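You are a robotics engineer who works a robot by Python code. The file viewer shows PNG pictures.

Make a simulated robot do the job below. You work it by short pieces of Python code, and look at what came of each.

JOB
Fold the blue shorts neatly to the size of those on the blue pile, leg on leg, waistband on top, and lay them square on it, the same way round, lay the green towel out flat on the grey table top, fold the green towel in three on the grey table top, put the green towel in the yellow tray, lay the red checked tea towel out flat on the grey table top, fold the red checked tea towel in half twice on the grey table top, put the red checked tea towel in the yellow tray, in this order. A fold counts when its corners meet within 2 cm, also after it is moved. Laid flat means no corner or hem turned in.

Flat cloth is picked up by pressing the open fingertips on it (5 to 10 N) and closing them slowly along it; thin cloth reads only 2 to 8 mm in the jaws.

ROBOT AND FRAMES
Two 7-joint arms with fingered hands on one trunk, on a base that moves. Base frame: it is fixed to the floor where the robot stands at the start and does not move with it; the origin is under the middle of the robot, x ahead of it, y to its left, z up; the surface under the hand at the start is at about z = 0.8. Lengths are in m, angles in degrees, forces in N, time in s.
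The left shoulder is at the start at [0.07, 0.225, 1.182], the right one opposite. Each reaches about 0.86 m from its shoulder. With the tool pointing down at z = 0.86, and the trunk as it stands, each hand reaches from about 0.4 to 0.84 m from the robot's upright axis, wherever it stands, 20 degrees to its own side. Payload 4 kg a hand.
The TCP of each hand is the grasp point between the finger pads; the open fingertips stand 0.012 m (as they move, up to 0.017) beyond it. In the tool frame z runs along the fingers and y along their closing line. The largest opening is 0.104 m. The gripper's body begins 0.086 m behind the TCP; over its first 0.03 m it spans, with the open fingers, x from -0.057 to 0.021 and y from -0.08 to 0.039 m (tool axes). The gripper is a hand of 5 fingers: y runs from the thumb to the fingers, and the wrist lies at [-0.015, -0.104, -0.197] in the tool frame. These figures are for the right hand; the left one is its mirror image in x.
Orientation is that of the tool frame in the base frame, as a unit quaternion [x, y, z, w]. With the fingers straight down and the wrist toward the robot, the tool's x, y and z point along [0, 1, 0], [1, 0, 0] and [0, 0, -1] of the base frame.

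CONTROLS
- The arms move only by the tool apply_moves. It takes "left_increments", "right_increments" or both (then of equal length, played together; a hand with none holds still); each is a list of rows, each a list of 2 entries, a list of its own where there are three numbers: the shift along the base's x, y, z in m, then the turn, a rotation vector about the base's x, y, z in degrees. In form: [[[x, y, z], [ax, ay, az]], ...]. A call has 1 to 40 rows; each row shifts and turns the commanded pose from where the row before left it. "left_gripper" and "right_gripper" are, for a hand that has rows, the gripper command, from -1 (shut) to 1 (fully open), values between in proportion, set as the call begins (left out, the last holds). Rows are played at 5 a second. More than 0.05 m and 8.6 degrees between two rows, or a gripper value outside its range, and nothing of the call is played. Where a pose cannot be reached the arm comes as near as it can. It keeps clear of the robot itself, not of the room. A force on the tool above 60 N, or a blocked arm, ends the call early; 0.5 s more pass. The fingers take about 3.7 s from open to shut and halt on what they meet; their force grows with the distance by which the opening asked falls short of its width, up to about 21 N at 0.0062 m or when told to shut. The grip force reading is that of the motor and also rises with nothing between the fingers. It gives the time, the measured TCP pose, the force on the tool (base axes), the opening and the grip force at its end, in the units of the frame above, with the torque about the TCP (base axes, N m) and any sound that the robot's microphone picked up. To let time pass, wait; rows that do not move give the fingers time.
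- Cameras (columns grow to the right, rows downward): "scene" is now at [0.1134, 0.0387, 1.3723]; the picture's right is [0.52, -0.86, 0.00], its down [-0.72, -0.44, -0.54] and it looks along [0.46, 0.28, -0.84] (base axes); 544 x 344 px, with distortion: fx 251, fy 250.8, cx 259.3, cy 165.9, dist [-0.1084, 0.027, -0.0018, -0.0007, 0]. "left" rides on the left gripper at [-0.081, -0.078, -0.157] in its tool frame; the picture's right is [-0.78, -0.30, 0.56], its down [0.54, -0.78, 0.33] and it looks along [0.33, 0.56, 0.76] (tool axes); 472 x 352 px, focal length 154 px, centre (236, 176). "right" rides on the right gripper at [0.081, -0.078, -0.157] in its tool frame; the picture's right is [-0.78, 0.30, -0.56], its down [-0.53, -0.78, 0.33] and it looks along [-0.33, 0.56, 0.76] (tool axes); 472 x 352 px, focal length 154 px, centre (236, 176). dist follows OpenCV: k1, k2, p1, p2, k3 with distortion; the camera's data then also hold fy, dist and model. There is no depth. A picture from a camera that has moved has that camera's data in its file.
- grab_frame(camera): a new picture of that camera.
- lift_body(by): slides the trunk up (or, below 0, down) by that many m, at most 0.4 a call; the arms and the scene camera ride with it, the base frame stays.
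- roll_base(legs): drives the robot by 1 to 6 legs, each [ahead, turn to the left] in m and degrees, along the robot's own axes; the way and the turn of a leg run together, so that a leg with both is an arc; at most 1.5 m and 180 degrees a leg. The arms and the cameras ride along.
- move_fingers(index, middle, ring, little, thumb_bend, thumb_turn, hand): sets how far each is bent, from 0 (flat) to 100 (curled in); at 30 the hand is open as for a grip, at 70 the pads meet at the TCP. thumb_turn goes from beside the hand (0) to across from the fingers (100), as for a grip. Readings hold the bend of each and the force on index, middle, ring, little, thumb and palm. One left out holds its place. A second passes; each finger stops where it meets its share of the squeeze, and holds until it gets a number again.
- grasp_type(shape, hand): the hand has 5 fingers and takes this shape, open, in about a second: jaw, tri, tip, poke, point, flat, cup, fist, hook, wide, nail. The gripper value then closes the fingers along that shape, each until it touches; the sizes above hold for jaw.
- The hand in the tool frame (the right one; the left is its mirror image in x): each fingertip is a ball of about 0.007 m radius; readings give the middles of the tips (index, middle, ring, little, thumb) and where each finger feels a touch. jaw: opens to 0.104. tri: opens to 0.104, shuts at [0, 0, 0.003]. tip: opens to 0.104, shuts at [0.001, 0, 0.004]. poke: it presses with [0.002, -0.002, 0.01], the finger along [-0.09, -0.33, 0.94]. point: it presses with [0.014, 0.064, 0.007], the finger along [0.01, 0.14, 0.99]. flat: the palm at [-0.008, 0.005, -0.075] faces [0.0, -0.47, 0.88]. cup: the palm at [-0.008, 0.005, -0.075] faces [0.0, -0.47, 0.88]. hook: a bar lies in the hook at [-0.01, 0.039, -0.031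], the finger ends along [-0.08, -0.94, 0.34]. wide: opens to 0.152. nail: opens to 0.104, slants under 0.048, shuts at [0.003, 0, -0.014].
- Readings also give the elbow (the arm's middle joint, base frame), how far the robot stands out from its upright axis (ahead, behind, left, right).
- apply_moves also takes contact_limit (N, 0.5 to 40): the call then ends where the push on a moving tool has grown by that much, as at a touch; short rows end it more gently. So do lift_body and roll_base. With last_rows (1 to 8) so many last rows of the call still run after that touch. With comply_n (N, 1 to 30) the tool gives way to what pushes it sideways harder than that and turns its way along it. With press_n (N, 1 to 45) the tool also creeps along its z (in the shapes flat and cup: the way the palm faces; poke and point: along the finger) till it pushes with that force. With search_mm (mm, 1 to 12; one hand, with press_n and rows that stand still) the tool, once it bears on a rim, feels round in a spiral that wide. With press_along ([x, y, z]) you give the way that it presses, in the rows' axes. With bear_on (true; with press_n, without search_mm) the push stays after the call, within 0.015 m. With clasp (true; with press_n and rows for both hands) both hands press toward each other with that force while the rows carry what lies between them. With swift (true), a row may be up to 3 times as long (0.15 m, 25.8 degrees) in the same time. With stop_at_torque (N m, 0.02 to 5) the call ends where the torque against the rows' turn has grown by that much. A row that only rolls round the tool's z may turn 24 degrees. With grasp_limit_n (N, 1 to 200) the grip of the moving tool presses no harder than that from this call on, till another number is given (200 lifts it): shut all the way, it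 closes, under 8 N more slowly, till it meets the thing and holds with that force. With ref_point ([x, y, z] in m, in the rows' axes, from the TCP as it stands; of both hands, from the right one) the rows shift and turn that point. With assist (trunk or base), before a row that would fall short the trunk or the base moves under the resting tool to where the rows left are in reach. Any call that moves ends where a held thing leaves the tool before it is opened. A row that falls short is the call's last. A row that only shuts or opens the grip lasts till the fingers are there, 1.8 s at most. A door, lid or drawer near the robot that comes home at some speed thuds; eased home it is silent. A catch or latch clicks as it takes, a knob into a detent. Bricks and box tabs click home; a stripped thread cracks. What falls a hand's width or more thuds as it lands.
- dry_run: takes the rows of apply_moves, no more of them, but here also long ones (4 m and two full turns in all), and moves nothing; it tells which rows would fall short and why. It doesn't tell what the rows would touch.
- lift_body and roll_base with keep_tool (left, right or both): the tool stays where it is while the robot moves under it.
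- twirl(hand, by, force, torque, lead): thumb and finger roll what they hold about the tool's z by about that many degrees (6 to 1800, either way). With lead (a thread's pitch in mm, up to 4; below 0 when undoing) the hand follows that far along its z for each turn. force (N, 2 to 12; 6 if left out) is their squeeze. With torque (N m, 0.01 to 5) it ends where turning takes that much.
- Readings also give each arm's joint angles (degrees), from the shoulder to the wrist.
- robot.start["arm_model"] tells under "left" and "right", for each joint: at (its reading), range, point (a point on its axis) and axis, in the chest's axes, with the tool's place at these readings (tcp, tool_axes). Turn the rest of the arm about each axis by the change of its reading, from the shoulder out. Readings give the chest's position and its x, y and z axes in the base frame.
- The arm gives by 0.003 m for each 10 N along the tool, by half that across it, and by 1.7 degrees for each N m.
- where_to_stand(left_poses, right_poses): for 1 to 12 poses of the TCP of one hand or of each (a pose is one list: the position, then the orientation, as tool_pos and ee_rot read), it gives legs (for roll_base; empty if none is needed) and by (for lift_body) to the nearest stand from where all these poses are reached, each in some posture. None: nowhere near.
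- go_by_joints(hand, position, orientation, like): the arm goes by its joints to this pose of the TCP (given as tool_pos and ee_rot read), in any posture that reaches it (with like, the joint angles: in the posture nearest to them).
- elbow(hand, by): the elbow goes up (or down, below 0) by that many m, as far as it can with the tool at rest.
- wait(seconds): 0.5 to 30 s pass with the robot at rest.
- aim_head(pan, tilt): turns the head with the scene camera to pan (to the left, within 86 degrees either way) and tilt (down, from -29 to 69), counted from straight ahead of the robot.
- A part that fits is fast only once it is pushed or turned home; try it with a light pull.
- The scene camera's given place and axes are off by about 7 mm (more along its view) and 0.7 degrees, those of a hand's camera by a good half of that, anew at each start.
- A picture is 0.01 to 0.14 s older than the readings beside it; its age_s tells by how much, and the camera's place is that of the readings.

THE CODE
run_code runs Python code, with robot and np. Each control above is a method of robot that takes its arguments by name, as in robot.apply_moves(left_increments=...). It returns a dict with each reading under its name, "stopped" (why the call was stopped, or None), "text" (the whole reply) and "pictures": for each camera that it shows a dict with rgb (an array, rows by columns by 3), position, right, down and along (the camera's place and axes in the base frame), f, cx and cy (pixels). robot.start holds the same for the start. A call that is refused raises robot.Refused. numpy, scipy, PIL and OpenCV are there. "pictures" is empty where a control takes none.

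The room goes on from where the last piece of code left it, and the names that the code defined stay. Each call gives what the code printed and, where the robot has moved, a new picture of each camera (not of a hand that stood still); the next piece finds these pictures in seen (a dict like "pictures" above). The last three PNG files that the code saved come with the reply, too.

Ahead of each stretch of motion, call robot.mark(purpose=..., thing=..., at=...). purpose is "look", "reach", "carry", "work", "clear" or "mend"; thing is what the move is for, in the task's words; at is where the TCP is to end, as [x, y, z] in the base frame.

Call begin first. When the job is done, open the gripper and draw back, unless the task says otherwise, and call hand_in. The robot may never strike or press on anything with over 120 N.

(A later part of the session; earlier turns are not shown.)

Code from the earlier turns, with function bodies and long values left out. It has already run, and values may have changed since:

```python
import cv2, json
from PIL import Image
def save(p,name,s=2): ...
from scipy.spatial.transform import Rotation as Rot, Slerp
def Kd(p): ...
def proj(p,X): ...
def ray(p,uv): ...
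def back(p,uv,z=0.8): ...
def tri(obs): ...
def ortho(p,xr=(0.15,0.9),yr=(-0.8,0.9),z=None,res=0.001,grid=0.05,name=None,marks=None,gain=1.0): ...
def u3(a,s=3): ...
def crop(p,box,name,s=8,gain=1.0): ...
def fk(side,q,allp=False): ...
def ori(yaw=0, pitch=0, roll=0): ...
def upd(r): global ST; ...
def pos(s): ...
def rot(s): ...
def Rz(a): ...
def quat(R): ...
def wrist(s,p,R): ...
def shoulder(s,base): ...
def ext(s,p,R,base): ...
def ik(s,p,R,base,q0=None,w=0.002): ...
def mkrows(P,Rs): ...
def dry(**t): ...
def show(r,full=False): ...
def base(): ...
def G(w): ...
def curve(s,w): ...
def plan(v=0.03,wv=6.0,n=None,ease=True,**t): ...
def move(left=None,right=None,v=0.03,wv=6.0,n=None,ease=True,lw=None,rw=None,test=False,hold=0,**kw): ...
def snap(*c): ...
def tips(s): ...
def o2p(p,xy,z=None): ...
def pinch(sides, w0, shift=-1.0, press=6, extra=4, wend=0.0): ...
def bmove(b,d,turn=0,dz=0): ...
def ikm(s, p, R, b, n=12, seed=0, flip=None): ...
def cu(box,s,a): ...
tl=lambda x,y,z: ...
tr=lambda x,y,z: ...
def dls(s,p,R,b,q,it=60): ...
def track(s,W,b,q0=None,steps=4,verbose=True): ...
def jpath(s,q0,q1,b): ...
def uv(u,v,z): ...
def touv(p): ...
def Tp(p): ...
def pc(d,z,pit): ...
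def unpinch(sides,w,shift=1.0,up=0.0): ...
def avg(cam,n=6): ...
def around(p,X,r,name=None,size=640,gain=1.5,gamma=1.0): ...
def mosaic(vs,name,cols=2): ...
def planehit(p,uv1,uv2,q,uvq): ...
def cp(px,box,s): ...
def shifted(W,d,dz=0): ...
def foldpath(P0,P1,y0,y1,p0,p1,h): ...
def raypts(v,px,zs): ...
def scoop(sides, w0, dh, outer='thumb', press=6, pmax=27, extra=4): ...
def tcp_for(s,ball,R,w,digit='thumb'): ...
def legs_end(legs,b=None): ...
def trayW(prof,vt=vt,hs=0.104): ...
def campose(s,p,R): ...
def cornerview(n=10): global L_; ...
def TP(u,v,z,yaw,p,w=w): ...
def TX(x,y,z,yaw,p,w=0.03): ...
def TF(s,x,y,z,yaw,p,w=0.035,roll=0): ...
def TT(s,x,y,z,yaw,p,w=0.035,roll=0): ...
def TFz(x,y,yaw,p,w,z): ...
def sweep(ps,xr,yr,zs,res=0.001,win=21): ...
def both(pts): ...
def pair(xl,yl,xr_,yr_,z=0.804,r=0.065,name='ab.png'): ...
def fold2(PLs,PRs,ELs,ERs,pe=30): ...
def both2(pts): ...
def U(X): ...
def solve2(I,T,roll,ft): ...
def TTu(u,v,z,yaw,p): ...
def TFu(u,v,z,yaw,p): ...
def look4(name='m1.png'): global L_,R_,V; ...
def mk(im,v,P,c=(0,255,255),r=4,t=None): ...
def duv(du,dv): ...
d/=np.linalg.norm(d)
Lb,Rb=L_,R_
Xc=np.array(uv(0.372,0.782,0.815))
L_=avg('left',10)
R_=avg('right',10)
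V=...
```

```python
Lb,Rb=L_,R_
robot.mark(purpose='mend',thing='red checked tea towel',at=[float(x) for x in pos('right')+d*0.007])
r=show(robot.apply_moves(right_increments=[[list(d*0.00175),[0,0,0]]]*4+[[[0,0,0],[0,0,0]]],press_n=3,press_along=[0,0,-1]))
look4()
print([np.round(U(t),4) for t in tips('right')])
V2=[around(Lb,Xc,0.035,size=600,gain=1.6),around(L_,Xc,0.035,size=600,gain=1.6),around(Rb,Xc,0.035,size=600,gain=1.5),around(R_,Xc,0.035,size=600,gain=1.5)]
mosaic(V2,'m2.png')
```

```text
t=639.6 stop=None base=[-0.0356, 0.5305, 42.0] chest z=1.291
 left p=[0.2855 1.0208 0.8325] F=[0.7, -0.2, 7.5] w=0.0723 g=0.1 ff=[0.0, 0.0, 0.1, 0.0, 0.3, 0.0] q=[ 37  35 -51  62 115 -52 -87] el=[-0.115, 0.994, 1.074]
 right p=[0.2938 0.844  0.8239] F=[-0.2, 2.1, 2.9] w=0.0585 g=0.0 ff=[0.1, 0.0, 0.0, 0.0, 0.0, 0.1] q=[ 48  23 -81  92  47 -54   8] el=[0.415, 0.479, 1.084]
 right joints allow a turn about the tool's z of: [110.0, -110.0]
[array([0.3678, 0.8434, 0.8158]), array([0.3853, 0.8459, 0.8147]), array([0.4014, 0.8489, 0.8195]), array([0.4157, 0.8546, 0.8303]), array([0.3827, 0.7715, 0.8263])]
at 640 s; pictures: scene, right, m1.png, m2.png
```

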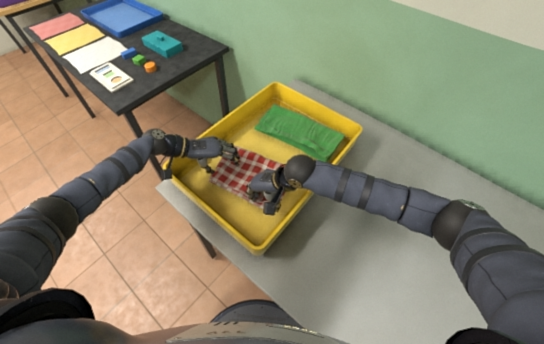

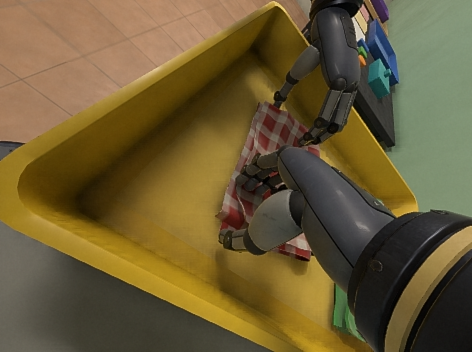

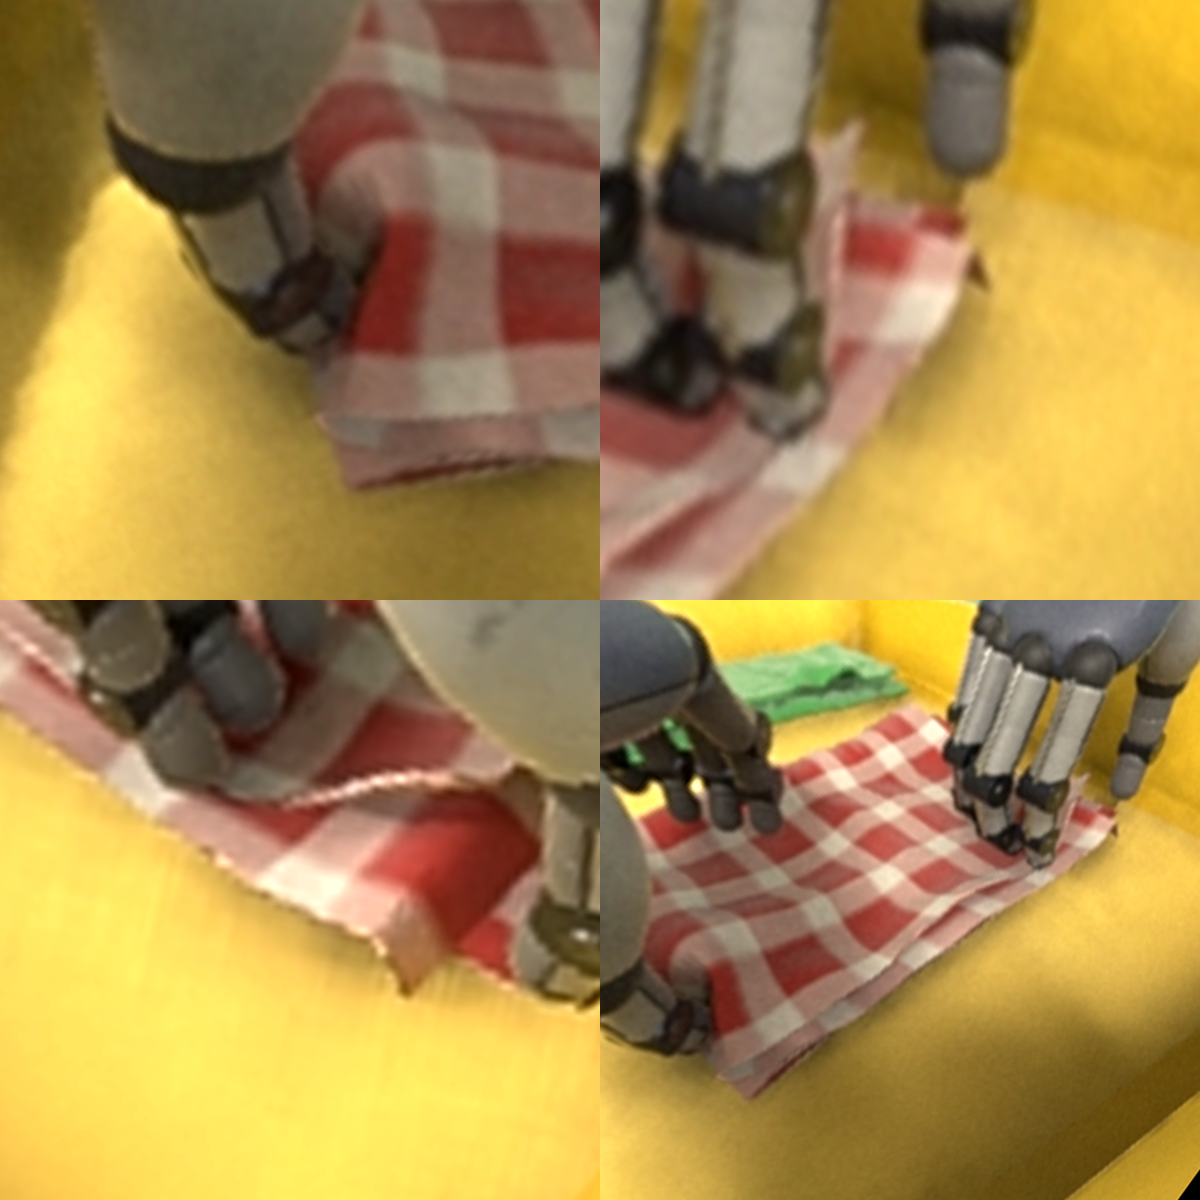

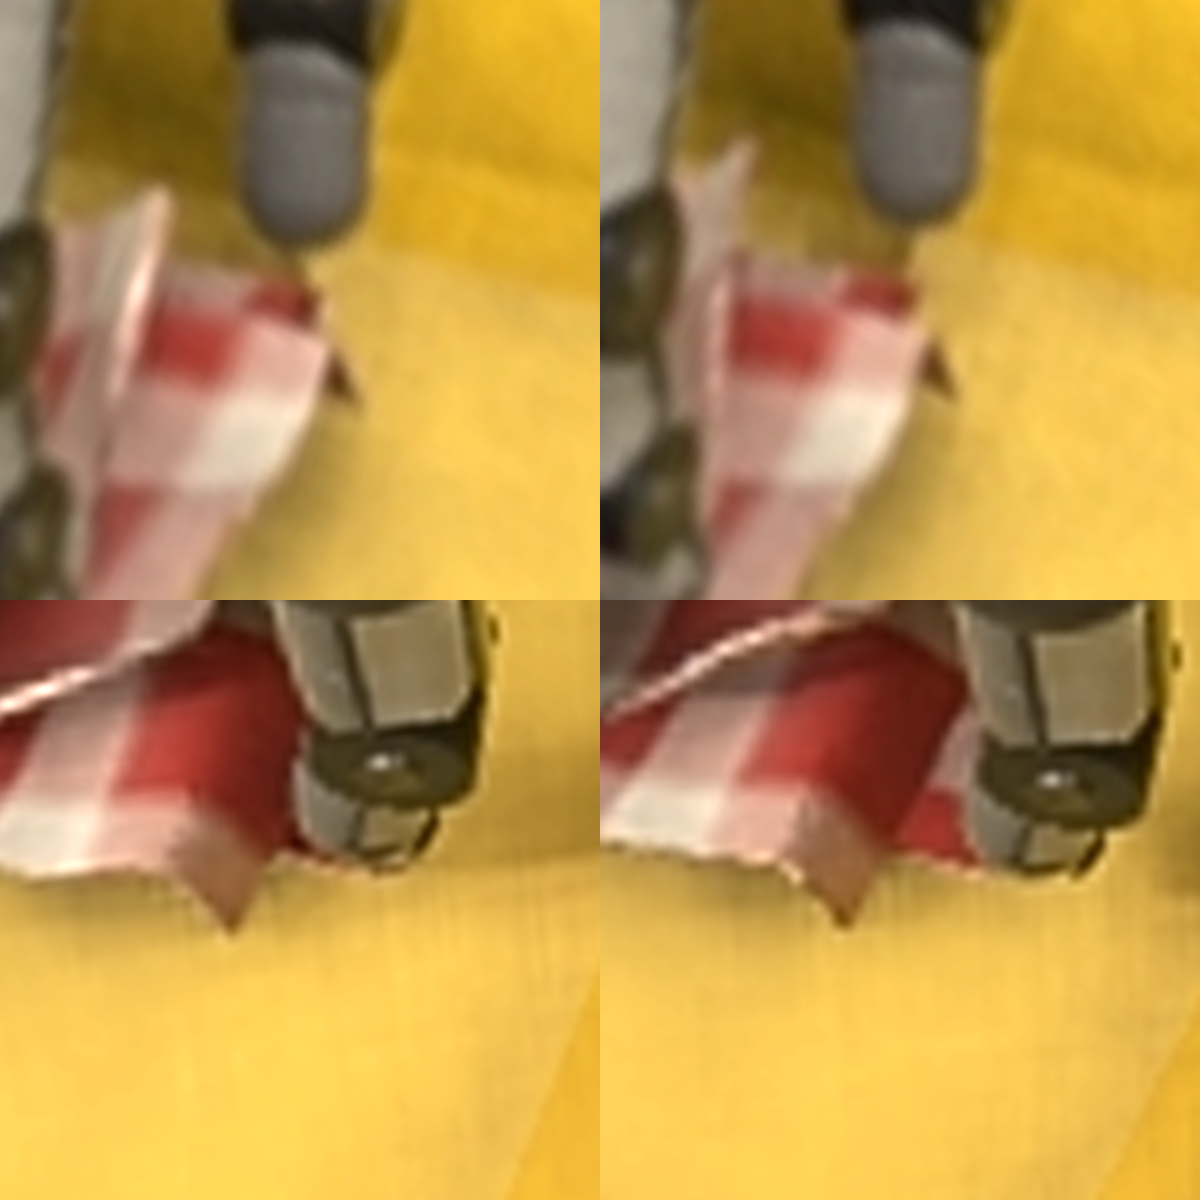

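```python
vl,vr=V2[1],V2[3]
for nm,a,b in [('c tip',(355,400),(245,328)),('c ridge edge',(325,335),(180,265)),('c ridge stripe',(240,315),(208,190)),('c white/pink edge',(315,395),(105,252)),('c red inner',(215,378),(133,180))]:
    X,e=tri([(vl,a),(vr,b)]); print(nm,np.round(U(X),4),np.round(e,4))
for z in (0.807,0.809,0.812): print('b',z,np.round(U(back(vl,[(315,285)],z)[0]),4))
for z in (0.82,0.825,0.83,0.835): print('d',z,np.round(U(back(vl,[(155,140)],z)[0]),4))
print(np.round(U(L_['position']),3),np.round(U(R_['position']),3))
Vv=[around(L_,np.array(uv(0.35,0.93,0.812)),0.07,size=700,gain=1.7),around(R_,np.array(uv(0.35,0.93,0.812)),0.09,size=700,gain=1.6)]
mosaic(Vv,'m1.png',cols=2)
```

```text
c tip [0.3653 0.7867 0.8073] [0.0032 0.0032]
c ridge edge [0.3644 0.7943 0.8194] [0.0029 0.0029]
c ridge stripe [0.3742 0.7963 0.8201] [0.0028 0.0028]
c white/pink edge [0.3613 0.803  0.8173] [0.0038 0.0038]
c red inner [0.3718 0.8055 0.8172] [0.0031 0.0031]
b 0.807 [0.3809 0.7647 0.807 ]
b 0.809 [0.3788 0.7681 0.809 ]
b 0.812 [0.3757 0.7731 0.812 ]
d 0.82 [0.4065 0.7623 0.82  ]
d 0.825 [0.3998 0.7717 0.825 ]
d 0.83 [0.3931 0.7811 0.83  ]
d 0.835 [0.3864 0.7905 0.835 ]
[0.234 1.003 0.948] [0.304 0.744 0.99 ]
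at 640 s; pictures: m1.png
```

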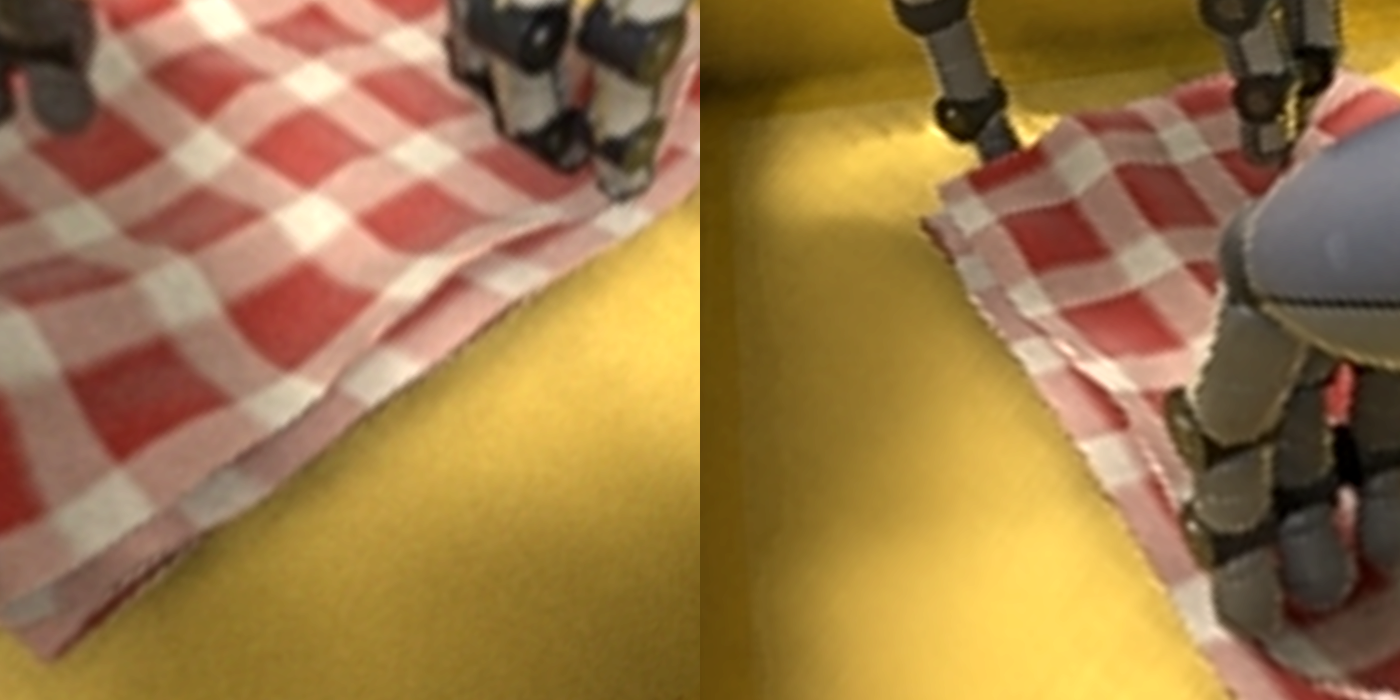

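```python
th=tips('right')[4]; ix=tips('right')[0]
ims=[]
for p,g in ((L_,1.6),(R_,1.5)):
    v=around(p,np.array(uv(0.372,0.80,0.82)),0.06,size=700,gain=g); im=v['rgb'].copy()
    for T in (th,ix,tips('right')[1]):
        q=proj(v,T)[0]; dd=np.linalg.norm(T-v['position']); cv2.circle(im,(int(q[0]),int(q[1])),int(0.007/dd*v['f']),(0,255,255),1)
    ims.append(im)
Image.fromarray(np.hstack(ims)).save('z.png')
```

```text
at 640 s; pictures: z.png
```

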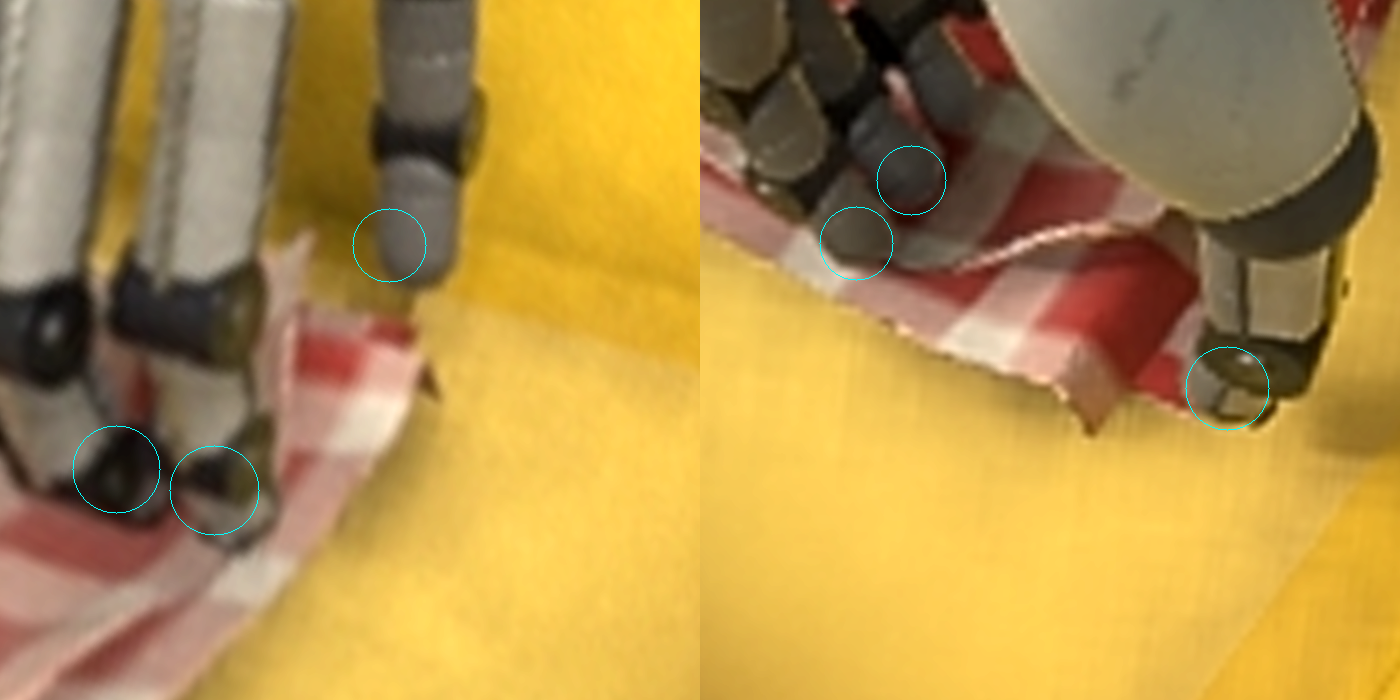

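```python
import copy
v=around(L_,np.array(uv(0.372,0.80,0.82)),0.06,size=700)
q=proj(v,th)[0]
_,D0=ray(v,(q[0]+29,q[1]+8)); _,D1=ray(v,(q[0],q[1]))
Rc,_=Rot.align_vectors([D1[0]],[D0[0]])
A=np.stack([L_['right'],L_['down'],L_['along']],1)
RcL=A.T@Rc.as_matrix()@A   # in camera frame
def fixL(p):
    p=dict(p); A=np.stack([p['right'],p['down'],p['along']],1)@RcL
    p['right'],p['down'],p['along']=A[:,0],A[:,1],A[:,2]; return p
def fixv(v,p):
    A=np.stack([p['right'],p['down'],p['along']],1); M=A@RcL@A.T
    v=dict(v)
    for k in ('right','down','along'): v[k]=M@np.array(v[k])
    return v
vl2=fixv(vl,L_)
for nm,a,b in [('c tip',(355,400),(245,328)),('c ridge edge',(325,335),(180,265)),('c ridge stripe',(240,315),(208,190)),('c white/pink edge',(315,395),(105,252)),('c red inner',(215,378),(133,180))]:
    X,e=tri([(vl2,a),(vr,b)]); print(nm,np.round(U(X),4),np.round(e,4))
X,e=tri([(fixv(V2[0],Lb),(318,295)),(V2[2],(385,268))]); print('b before',np.round(U(X),4),e)
for z in (0.807,0.809,0.812): print('b',z,np.round(U(back(vl2,[(315,285)],z)[0]),4))
for z in (0.82,0.825,0.83,0.835): print('d',z,np.round(U(back(vl2,[(155,140)],z)[0]),4))
print('b edge',np.round(U(back(vr,[(280,250),(375,275)],0.809)[0]),4),np.round(U(back(vr,[(375,275)],0.809)[0]),4))
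for p in (10,14,18):
    P,R=TT('right',*uv(0.36,0.795,0.815),103,p,w=0.06)
    print(p,np.round(U(P),4),[np.round(U(P+R.apply(t) if hasattr(R,'apply') else P+R@np.array(t)),4) for t in ([0.006,0.037,0.004],[0,-0.06,-0.06],[0,-0.068,-0.129],[-0.015,-0.104,-0.197])])
```

```text
c tip [0.368  0.7877 0.8071] [0.0006 0.0006]
c ridge edge [0.3671 0.7953 0.8192] [0.0004 0.0004]
c ridge stripe [0.3769 0.7974 0.8198] [0.0003 0.0003]
c white/pink edge [0.3639 0.804  0.8171] [0.0014 0.0014]
c red inner [0.3744 0.8066 0.817 ] [0.0006 0.0006]
b before [0.3809 0.7751 0.8119] [np.float64(0.0004719729890733524), np.float64(0.0004719729890734408)]
b 0.807 [0.3873 0.7651 0.807 ]
b 0.809 [0.3852 0.7685 0.809 ]
b 0.812 [0.3819 0.7735 0.812 ]
d 0.82 [0.4136 0.7625 0.82  ]
d 0.825 [0.4066 0.7719 0.825 ]
d 0.83 [0.3996 0.7812 0.83  ]
d 0.835 [0.3927 0.7906 0.835 ]
b edge [0.3791 0.789  0.809 ] [0.3819 0.7773 0.809 ]
10 [0.3556 0.8316 0.824 ] [array([0.345 , 0.8677, 0.8265]), array([0.3643, 0.7626, 0.8726]), array([0.3667, 0.7429, 0.9392]), array([0.3875, 0.6978, 0.9999])]
14 [0.3557 0.8309 0.8265] [array([0.3452, 0.8667, 0.8316]), array([0.3648, 0.7587, 0.8702]), array([0.3678, 0.7344, 0.9352]), array([0.3891, 0.6853, 0.9925])]
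18 [0.3558 0.83   0.829 ] [array([0.3453, 0.8654, 0.8366]), array([0.3652, 0.7549, 0.8675]), array([0.3688, 0.7262, 0.9306]), array([0.3906, 0.6733, 0.9842])]
at 640 s; pictures: none, as the robot has not moved
```

```python
def TRu(u,v,z,yaw,p,w=0.06): return TT('right',*uv(u,v,z),yaw,p,w=w)
W=[(pos('right')+np.array([0,0,0.008]),None),TRu(0.368,0.795,0.833,103,14)]
move(right=W,v=0.015,test=True)
robot.mark(purpose='mend',thing='red checked tea towel',at=[float(x) for x in W[-1][0]])
move(right=W,v=0.015,wv=4,hold=1)
def lookc(X=(0.378,0.79,0.815),r=0.04,name='m1.png'):
    global L_,R_,V
    L_=fixL(avg('left',8));R_=avg('right',8)
    X=np.array(uv(*X))
    V=[around(L_,X,r,size=600,gain=1.6),around(R_,X,r,size=600,gain=1.5),around(L_,np.array(uv(0.35,1.01,0.817)),0.05,size=600,gain=1.6),around(L_,np.array(uv(0.38,0.91,0.815)),0.13,size=600,gain=1.6)]
    mosaic(V,name)
lookc()
print([np.round(U(t),4) for t in tips('right')])
```

```text
7 rows: every row is in reach
t=641.9 stop=None base=[-0.0356, 0.5305, 42.0] chest z=1.291
 left p=[0.2854 1.0208 0.832 ] F=[-0.2, -0.9, 6.5] w=0.0694 g=0.1 ff=[0.0, 0.0, 0.0, 0.0, 0.3, 0.0] q=[ 37  35 -51  62 115 -52 -87] el=[-0.115, 0.994, 1.074]
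 right p=[0.2771 0.8625 0.8437] F=[0.7, -0.8, -0.2] w=0.0601 g=0.1 ff=[0.0, 0.1, 0.1, 0.0, 0.1, 0.0] q=[ 39  29 -76  98  38 -33   8] el=[0.404, 0.426, 1.062]
 right joints allow a turn about the tool's z of: [90.0, -20.0]
[array([0.353 , 0.8653, 0.8489]), array([0.3703, 0.8686, 0.8474]), array([0.3867, 0.8682, 0.8526]), array([0.4015, 0.8698, 0.8642]), array([0.3679, 0.7933, 0.8321])]
at 642 s; pictures: scene, right, m1.png
```

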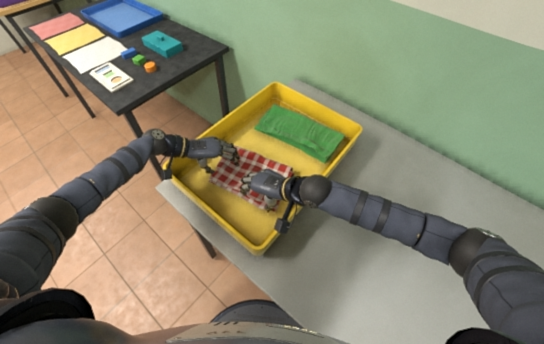

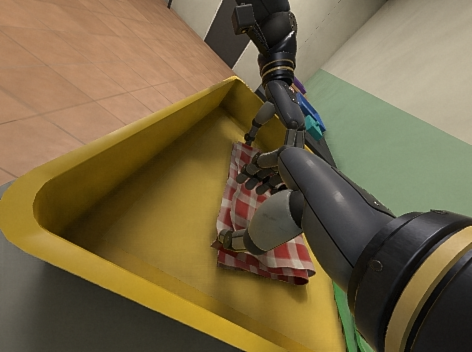

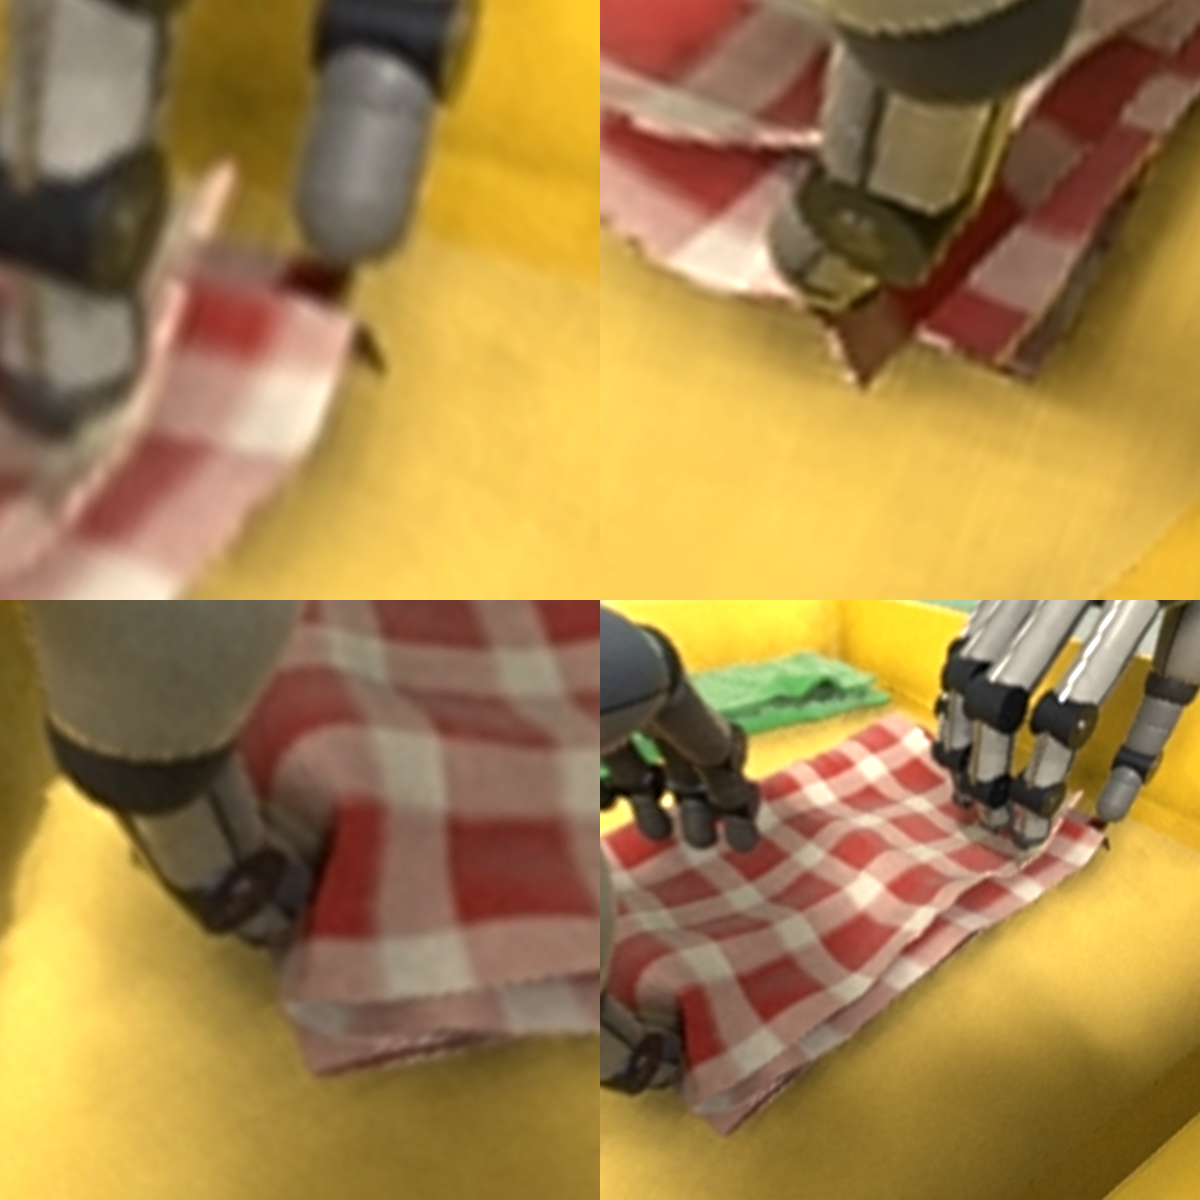

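```python
for nm,a,b in [('c tip',(385,372),(265,387)),('b',(352,268),(402,365))]:
    X,e=tri([(V[0],a),(V[1],b)]); print(nm,np.round(U(X),4),np.round(e,4))
print('a',np.round(U(back(V[1],[(430,378)],0.807)[0]),4))
print('b',np.round(U(back(V[1],[(402,365)],0.811)[0]),4))
v=around(R_,np.array(uv(0.43,0.79,0.815)),0.085,size=1100,gain=1.7,name='z.png')
```

```text
c tip [0.3677 0.7871 0.8065] [0.0012 0.0012]
b [0.3807 0.7742 0.8127] [0.0006 0.0006]
a [0.3855 0.7727 0.807 ]
b [0.3823 0.7752 0.811 ]
at 642 s; pictures: z.png
```

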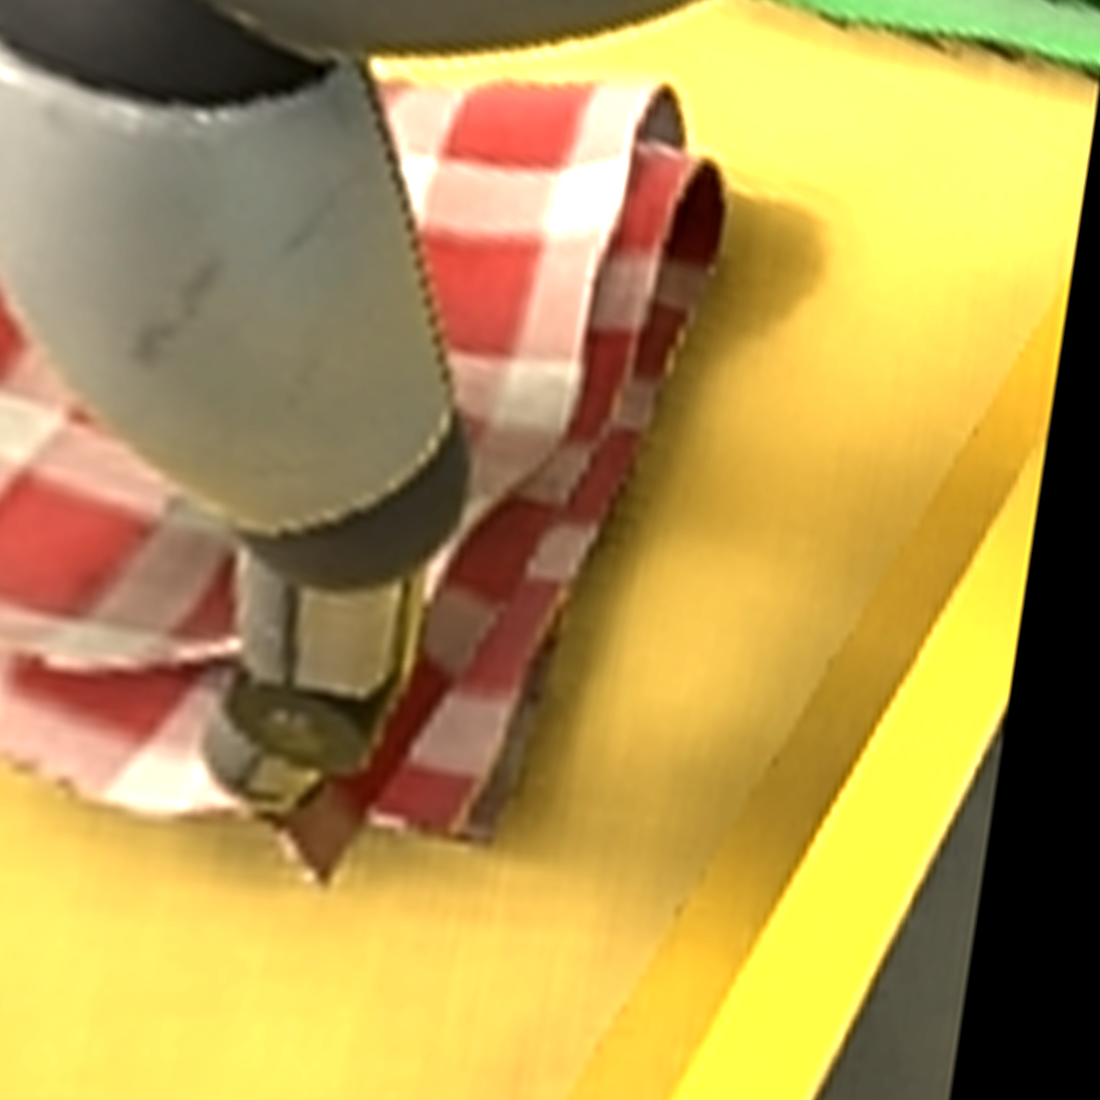

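```python
def thumb_to(s,u,v,z): 
    return (pos(s)+np.array(uv(u,v,z))-tips(s)[4],None)
W=[thumb_to('right',0.3675,0.7945,0.826),thumb_to('right',0.3675,0.7965,0.8145)]
robot.mark(purpose='mend',thing='red checked tea towel',at=[float(x) for x in W[-1][0]])
move(right=W,v=0.004,hold=1)
lookc()
print([np.round(U(t),4) for t in tips('right')])
```

```text
t=643.7 stop=None base=[-0.0356, 0.5305, 42.0] chest z=1.291
 left p=[0.2854 1.0208 0.832 ] F=[0.2, -0.7, 6.2] w=0.0694 g=0.0 ff=[0.1, 0.0, 0.2, 0.0, 0.1, 0.1] q=[ 37  35 -51  62 115 -52 -87] el=[-0.115, 0.994, 1.074]
 right p=[0.2769 0.8663 0.8261] F=[0.9, -0.2, -0.7] w=0.0601 g=0.0 ff=[0.1, 0.0, 0.0, 0.0, 0.1, 0.1] q=[ 38  28 -77  95  38 -31   7] el=[0.399, 0.432, 1.057]
 right joints allow a turn about the tool's z of: [90.0, -10.0]
[array([0.3532, 0.8691, 0.8313]), array([0.3704, 0.8724, 0.8297]), array([0.3868, 0.872 , 0.8349]), array([0.4016, 0.8737, 0.8466]), array([0.3681, 0.7971, 0.8146])]
at 644 s; pictures: scene, right, m1.png
```

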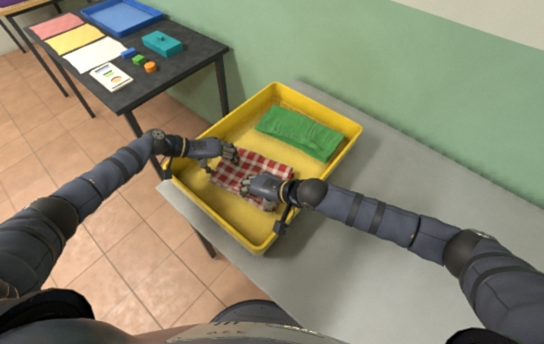

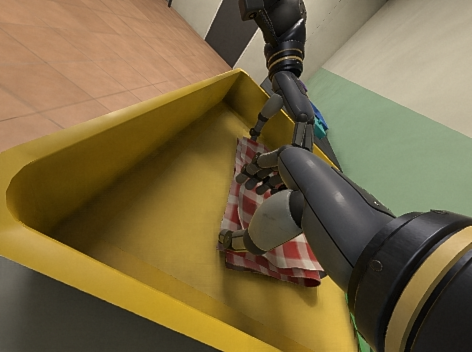

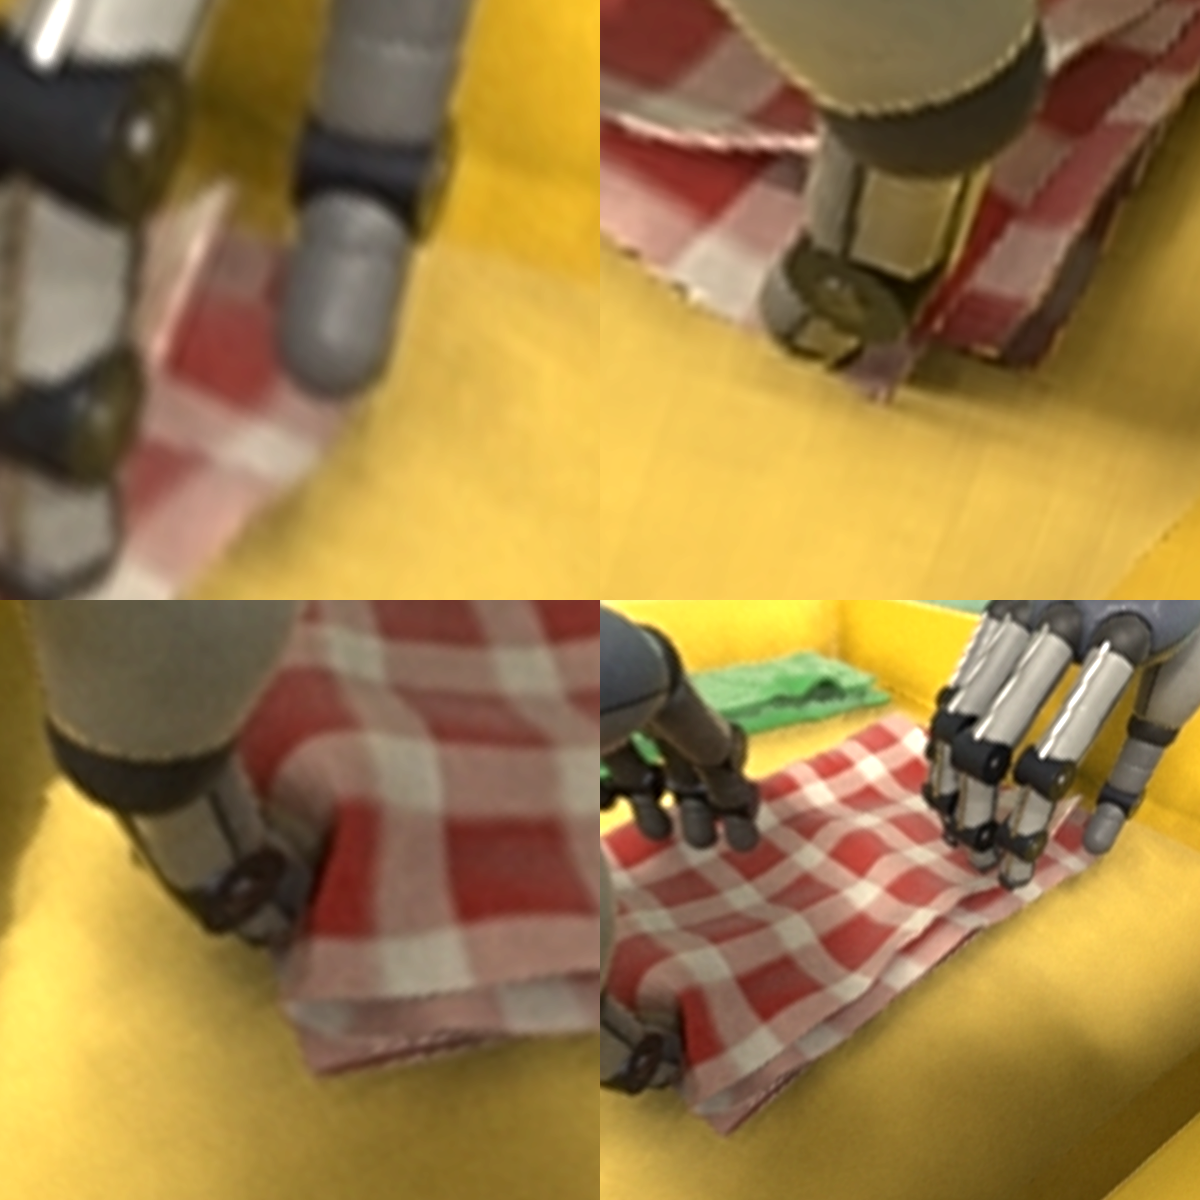

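```python
d=duv(0.40,-0.92); d/=np.linalg.norm(d)
Lb,Rb=L_,R_; Vb=V
robot.mark(purpose='mend',thing='red checked tea towel',at=[float(x) for x in pos('right')+d*0.009])
r=show(robot.apply_moves(right_increments=[[[0,0,-0.0012],[0,0,0]],[[0,0,0],[0,0,0]],[[0,0,0],[0,0,0]]]+[[list(d*0.0018),[0,0,0]]]*5+[[[0,0,0],[0,0,0]]],press_n=3.5,press_along=[0,0,-1]))
lookc()
print([np.round(U(t),4) for t in tips('right')])
```

```text
t=645.9 stop=None base=[-0.0356, 0.5305, 42.0] chest z=1.291
 left p=[0.2853 1.021  0.832 ] F=[0.7, -1.1, 6.3] w=0.0692 g=0.0 ff=[0.1, 0.1, 0.0, 0.0, 0.1, 0.0] q=[ 37  34 -51  62 115 -52 -87] el=[-0.115, 0.994, 1.074]
 right p=[0.2811 0.8595 0.8249] F=[-0.6, 1.3, 4.1] w=0.0590 g=0.0 ff=[0.0, 0.1, 0.0, 0.0, 0.1, 0.0] q=[ 38  29 -77  95  39 -30   7] el=[0.402, 0.425, 1.059]
 right joints allow a turn about the tool's z of: [90.0, -10.0]
[array([0.3567, 0.8619, 0.8302]), array([0.3739, 0.8652, 0.8287]), array([0.3904, 0.8648, 0.8338]), array([0.4053, 0.8664, 0.8454]), array([0.3719, 0.7909, 0.8134])]
at 646 s; pictures: scene, right, m1.png
```

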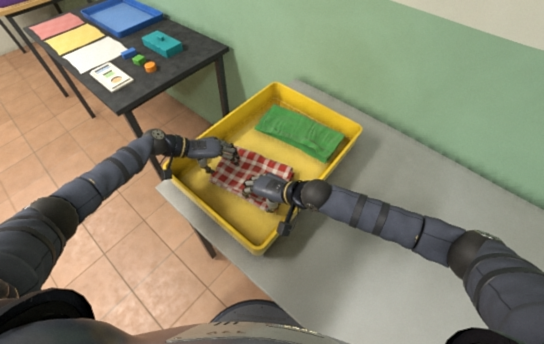

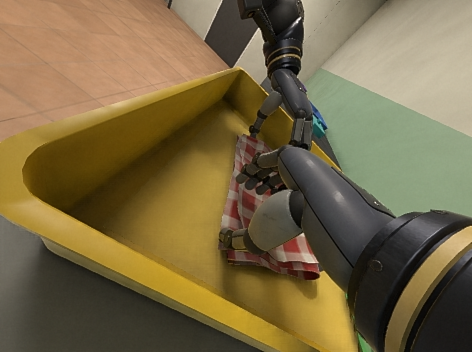

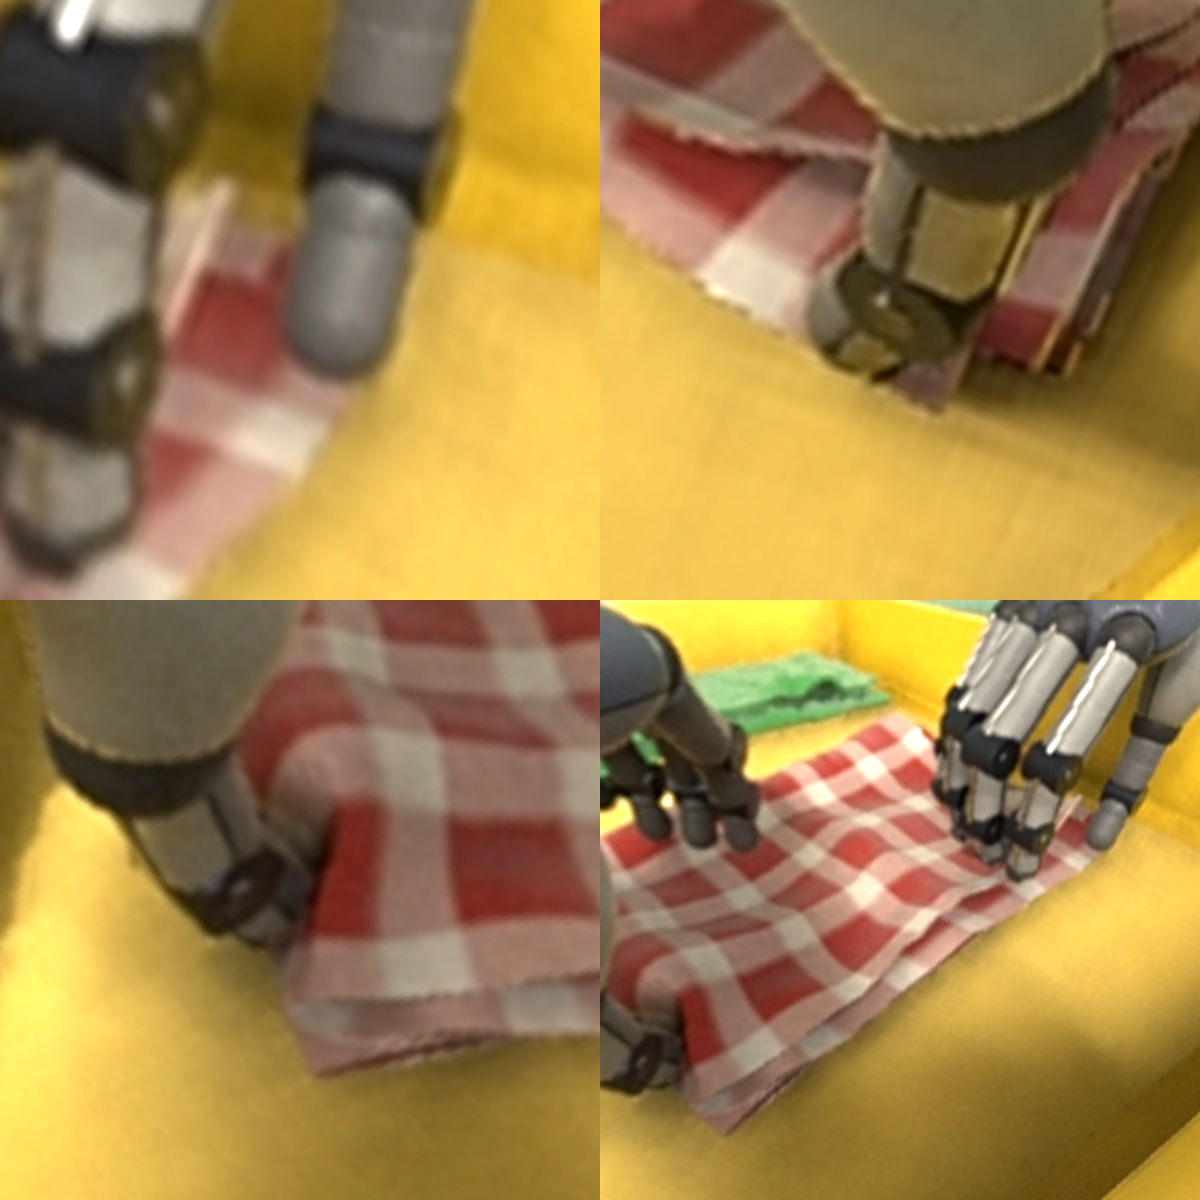

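```python
print('c before',np.round(U(back(Vb[1],[(290,403)],0.8065)[0]),4))
print('c',np.round(U(back(V[1],[(345,412)],0.8065)[0]),4))
for z in (0.809,0.812,0.815): print('b',np.round(U(back(V[1],[(435,365)],z)[0]),4))
for z in (0.807,0.810): print('a',np.round(U(back(V[1],[(465,375)],z)[0]),4))
v=around(R_,np.array(uv(0.42,0.79,0.815)),0.07,size=1100,gain=1.9,name='z.png')
```

```text
c before [0.3694 0.7837 0.8065]
c [0.3744 0.7771 0.8065]
b [0.3873 0.7734 0.809 ]
b [0.3856 0.772  0.812 ]
b [0.3839 0.7706 0.815 ]
a [0.3903 0.7704 0.807 ]
a [0.3885 0.7691 0.81  ]
at 646 s; pictures: z.png
```

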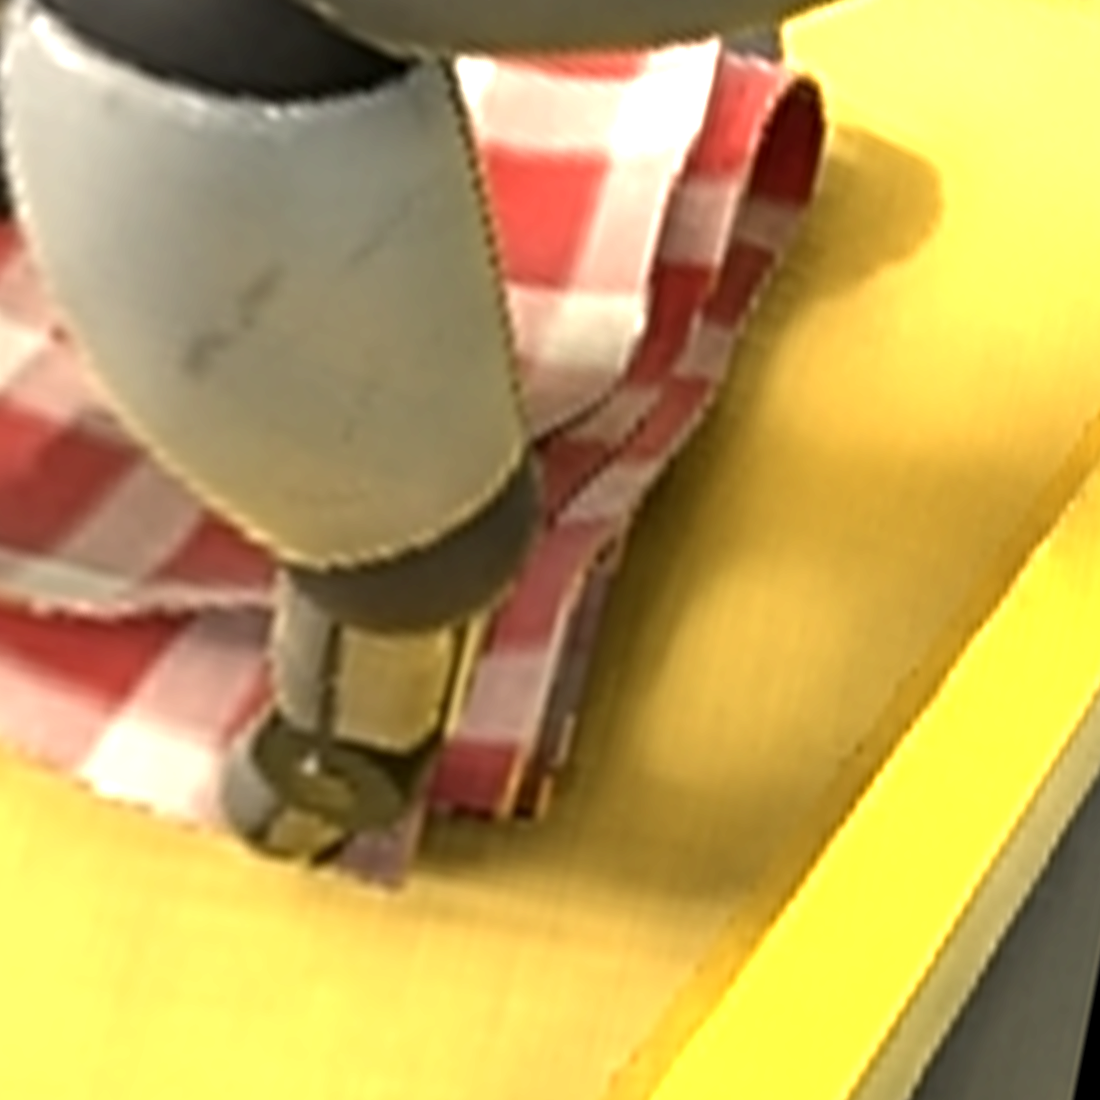

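```python
d=duv(0.2,-0.98); d/=np.linalg.norm(d)
Lb,Rb=L_,R_; Vb=V
robot.mark(purpose='mend',thing='red checked tea towel',at=[float(x) for x in pos('right')+d*0.006])
r=show(robot.apply_moves(right_increments=[[list(d*0.0015),[0,0,0]]]*4+[[[0,0,0],[0,0,0]]],press_n=3.5,press_along=[0,0,-1]))
lookc()
print([np.round(U(t),4) for t in tips('right')])
```

```text
t=647.4 stop=None base=[-0.0356, 0.5305, 42.0] chest z=1.291
 left p=[0.2854 1.0206 0.8322] F=[0.3, -1.3, 7.1] w=0.0702 g=0.1 ff=[0.0, 0.1, 0.1, 0.0, 0.3, 0.0] q=[ 37  35 -51  62 115 -52 -87] el=[-0.115, 0.994, 1.074]
 right p=[0.2829 0.8537 0.8255] F=[0.2, 2.0, 3.5] w=0.0608 g=0.0 ff=[0.0, 0.0, 0.0, 0.1, 0.0, 0.1] q=[ 38  30 -77  96  39 -30   6] el=[0.403, 0.419, 1.06]
 right joints allow a turn about the tool's z of: [90.0, -10.0]
[array([0.3578, 0.8559, 0.8308]), array([0.3751, 0.8593, 0.8293]), array([0.3915, 0.8589, 0.8344]), array([0.4064, 0.8605, 0.846 ]), array([0.3725, 0.7835, 0.8129])]
at 647 s; pictures: scene, right, m1.png
```

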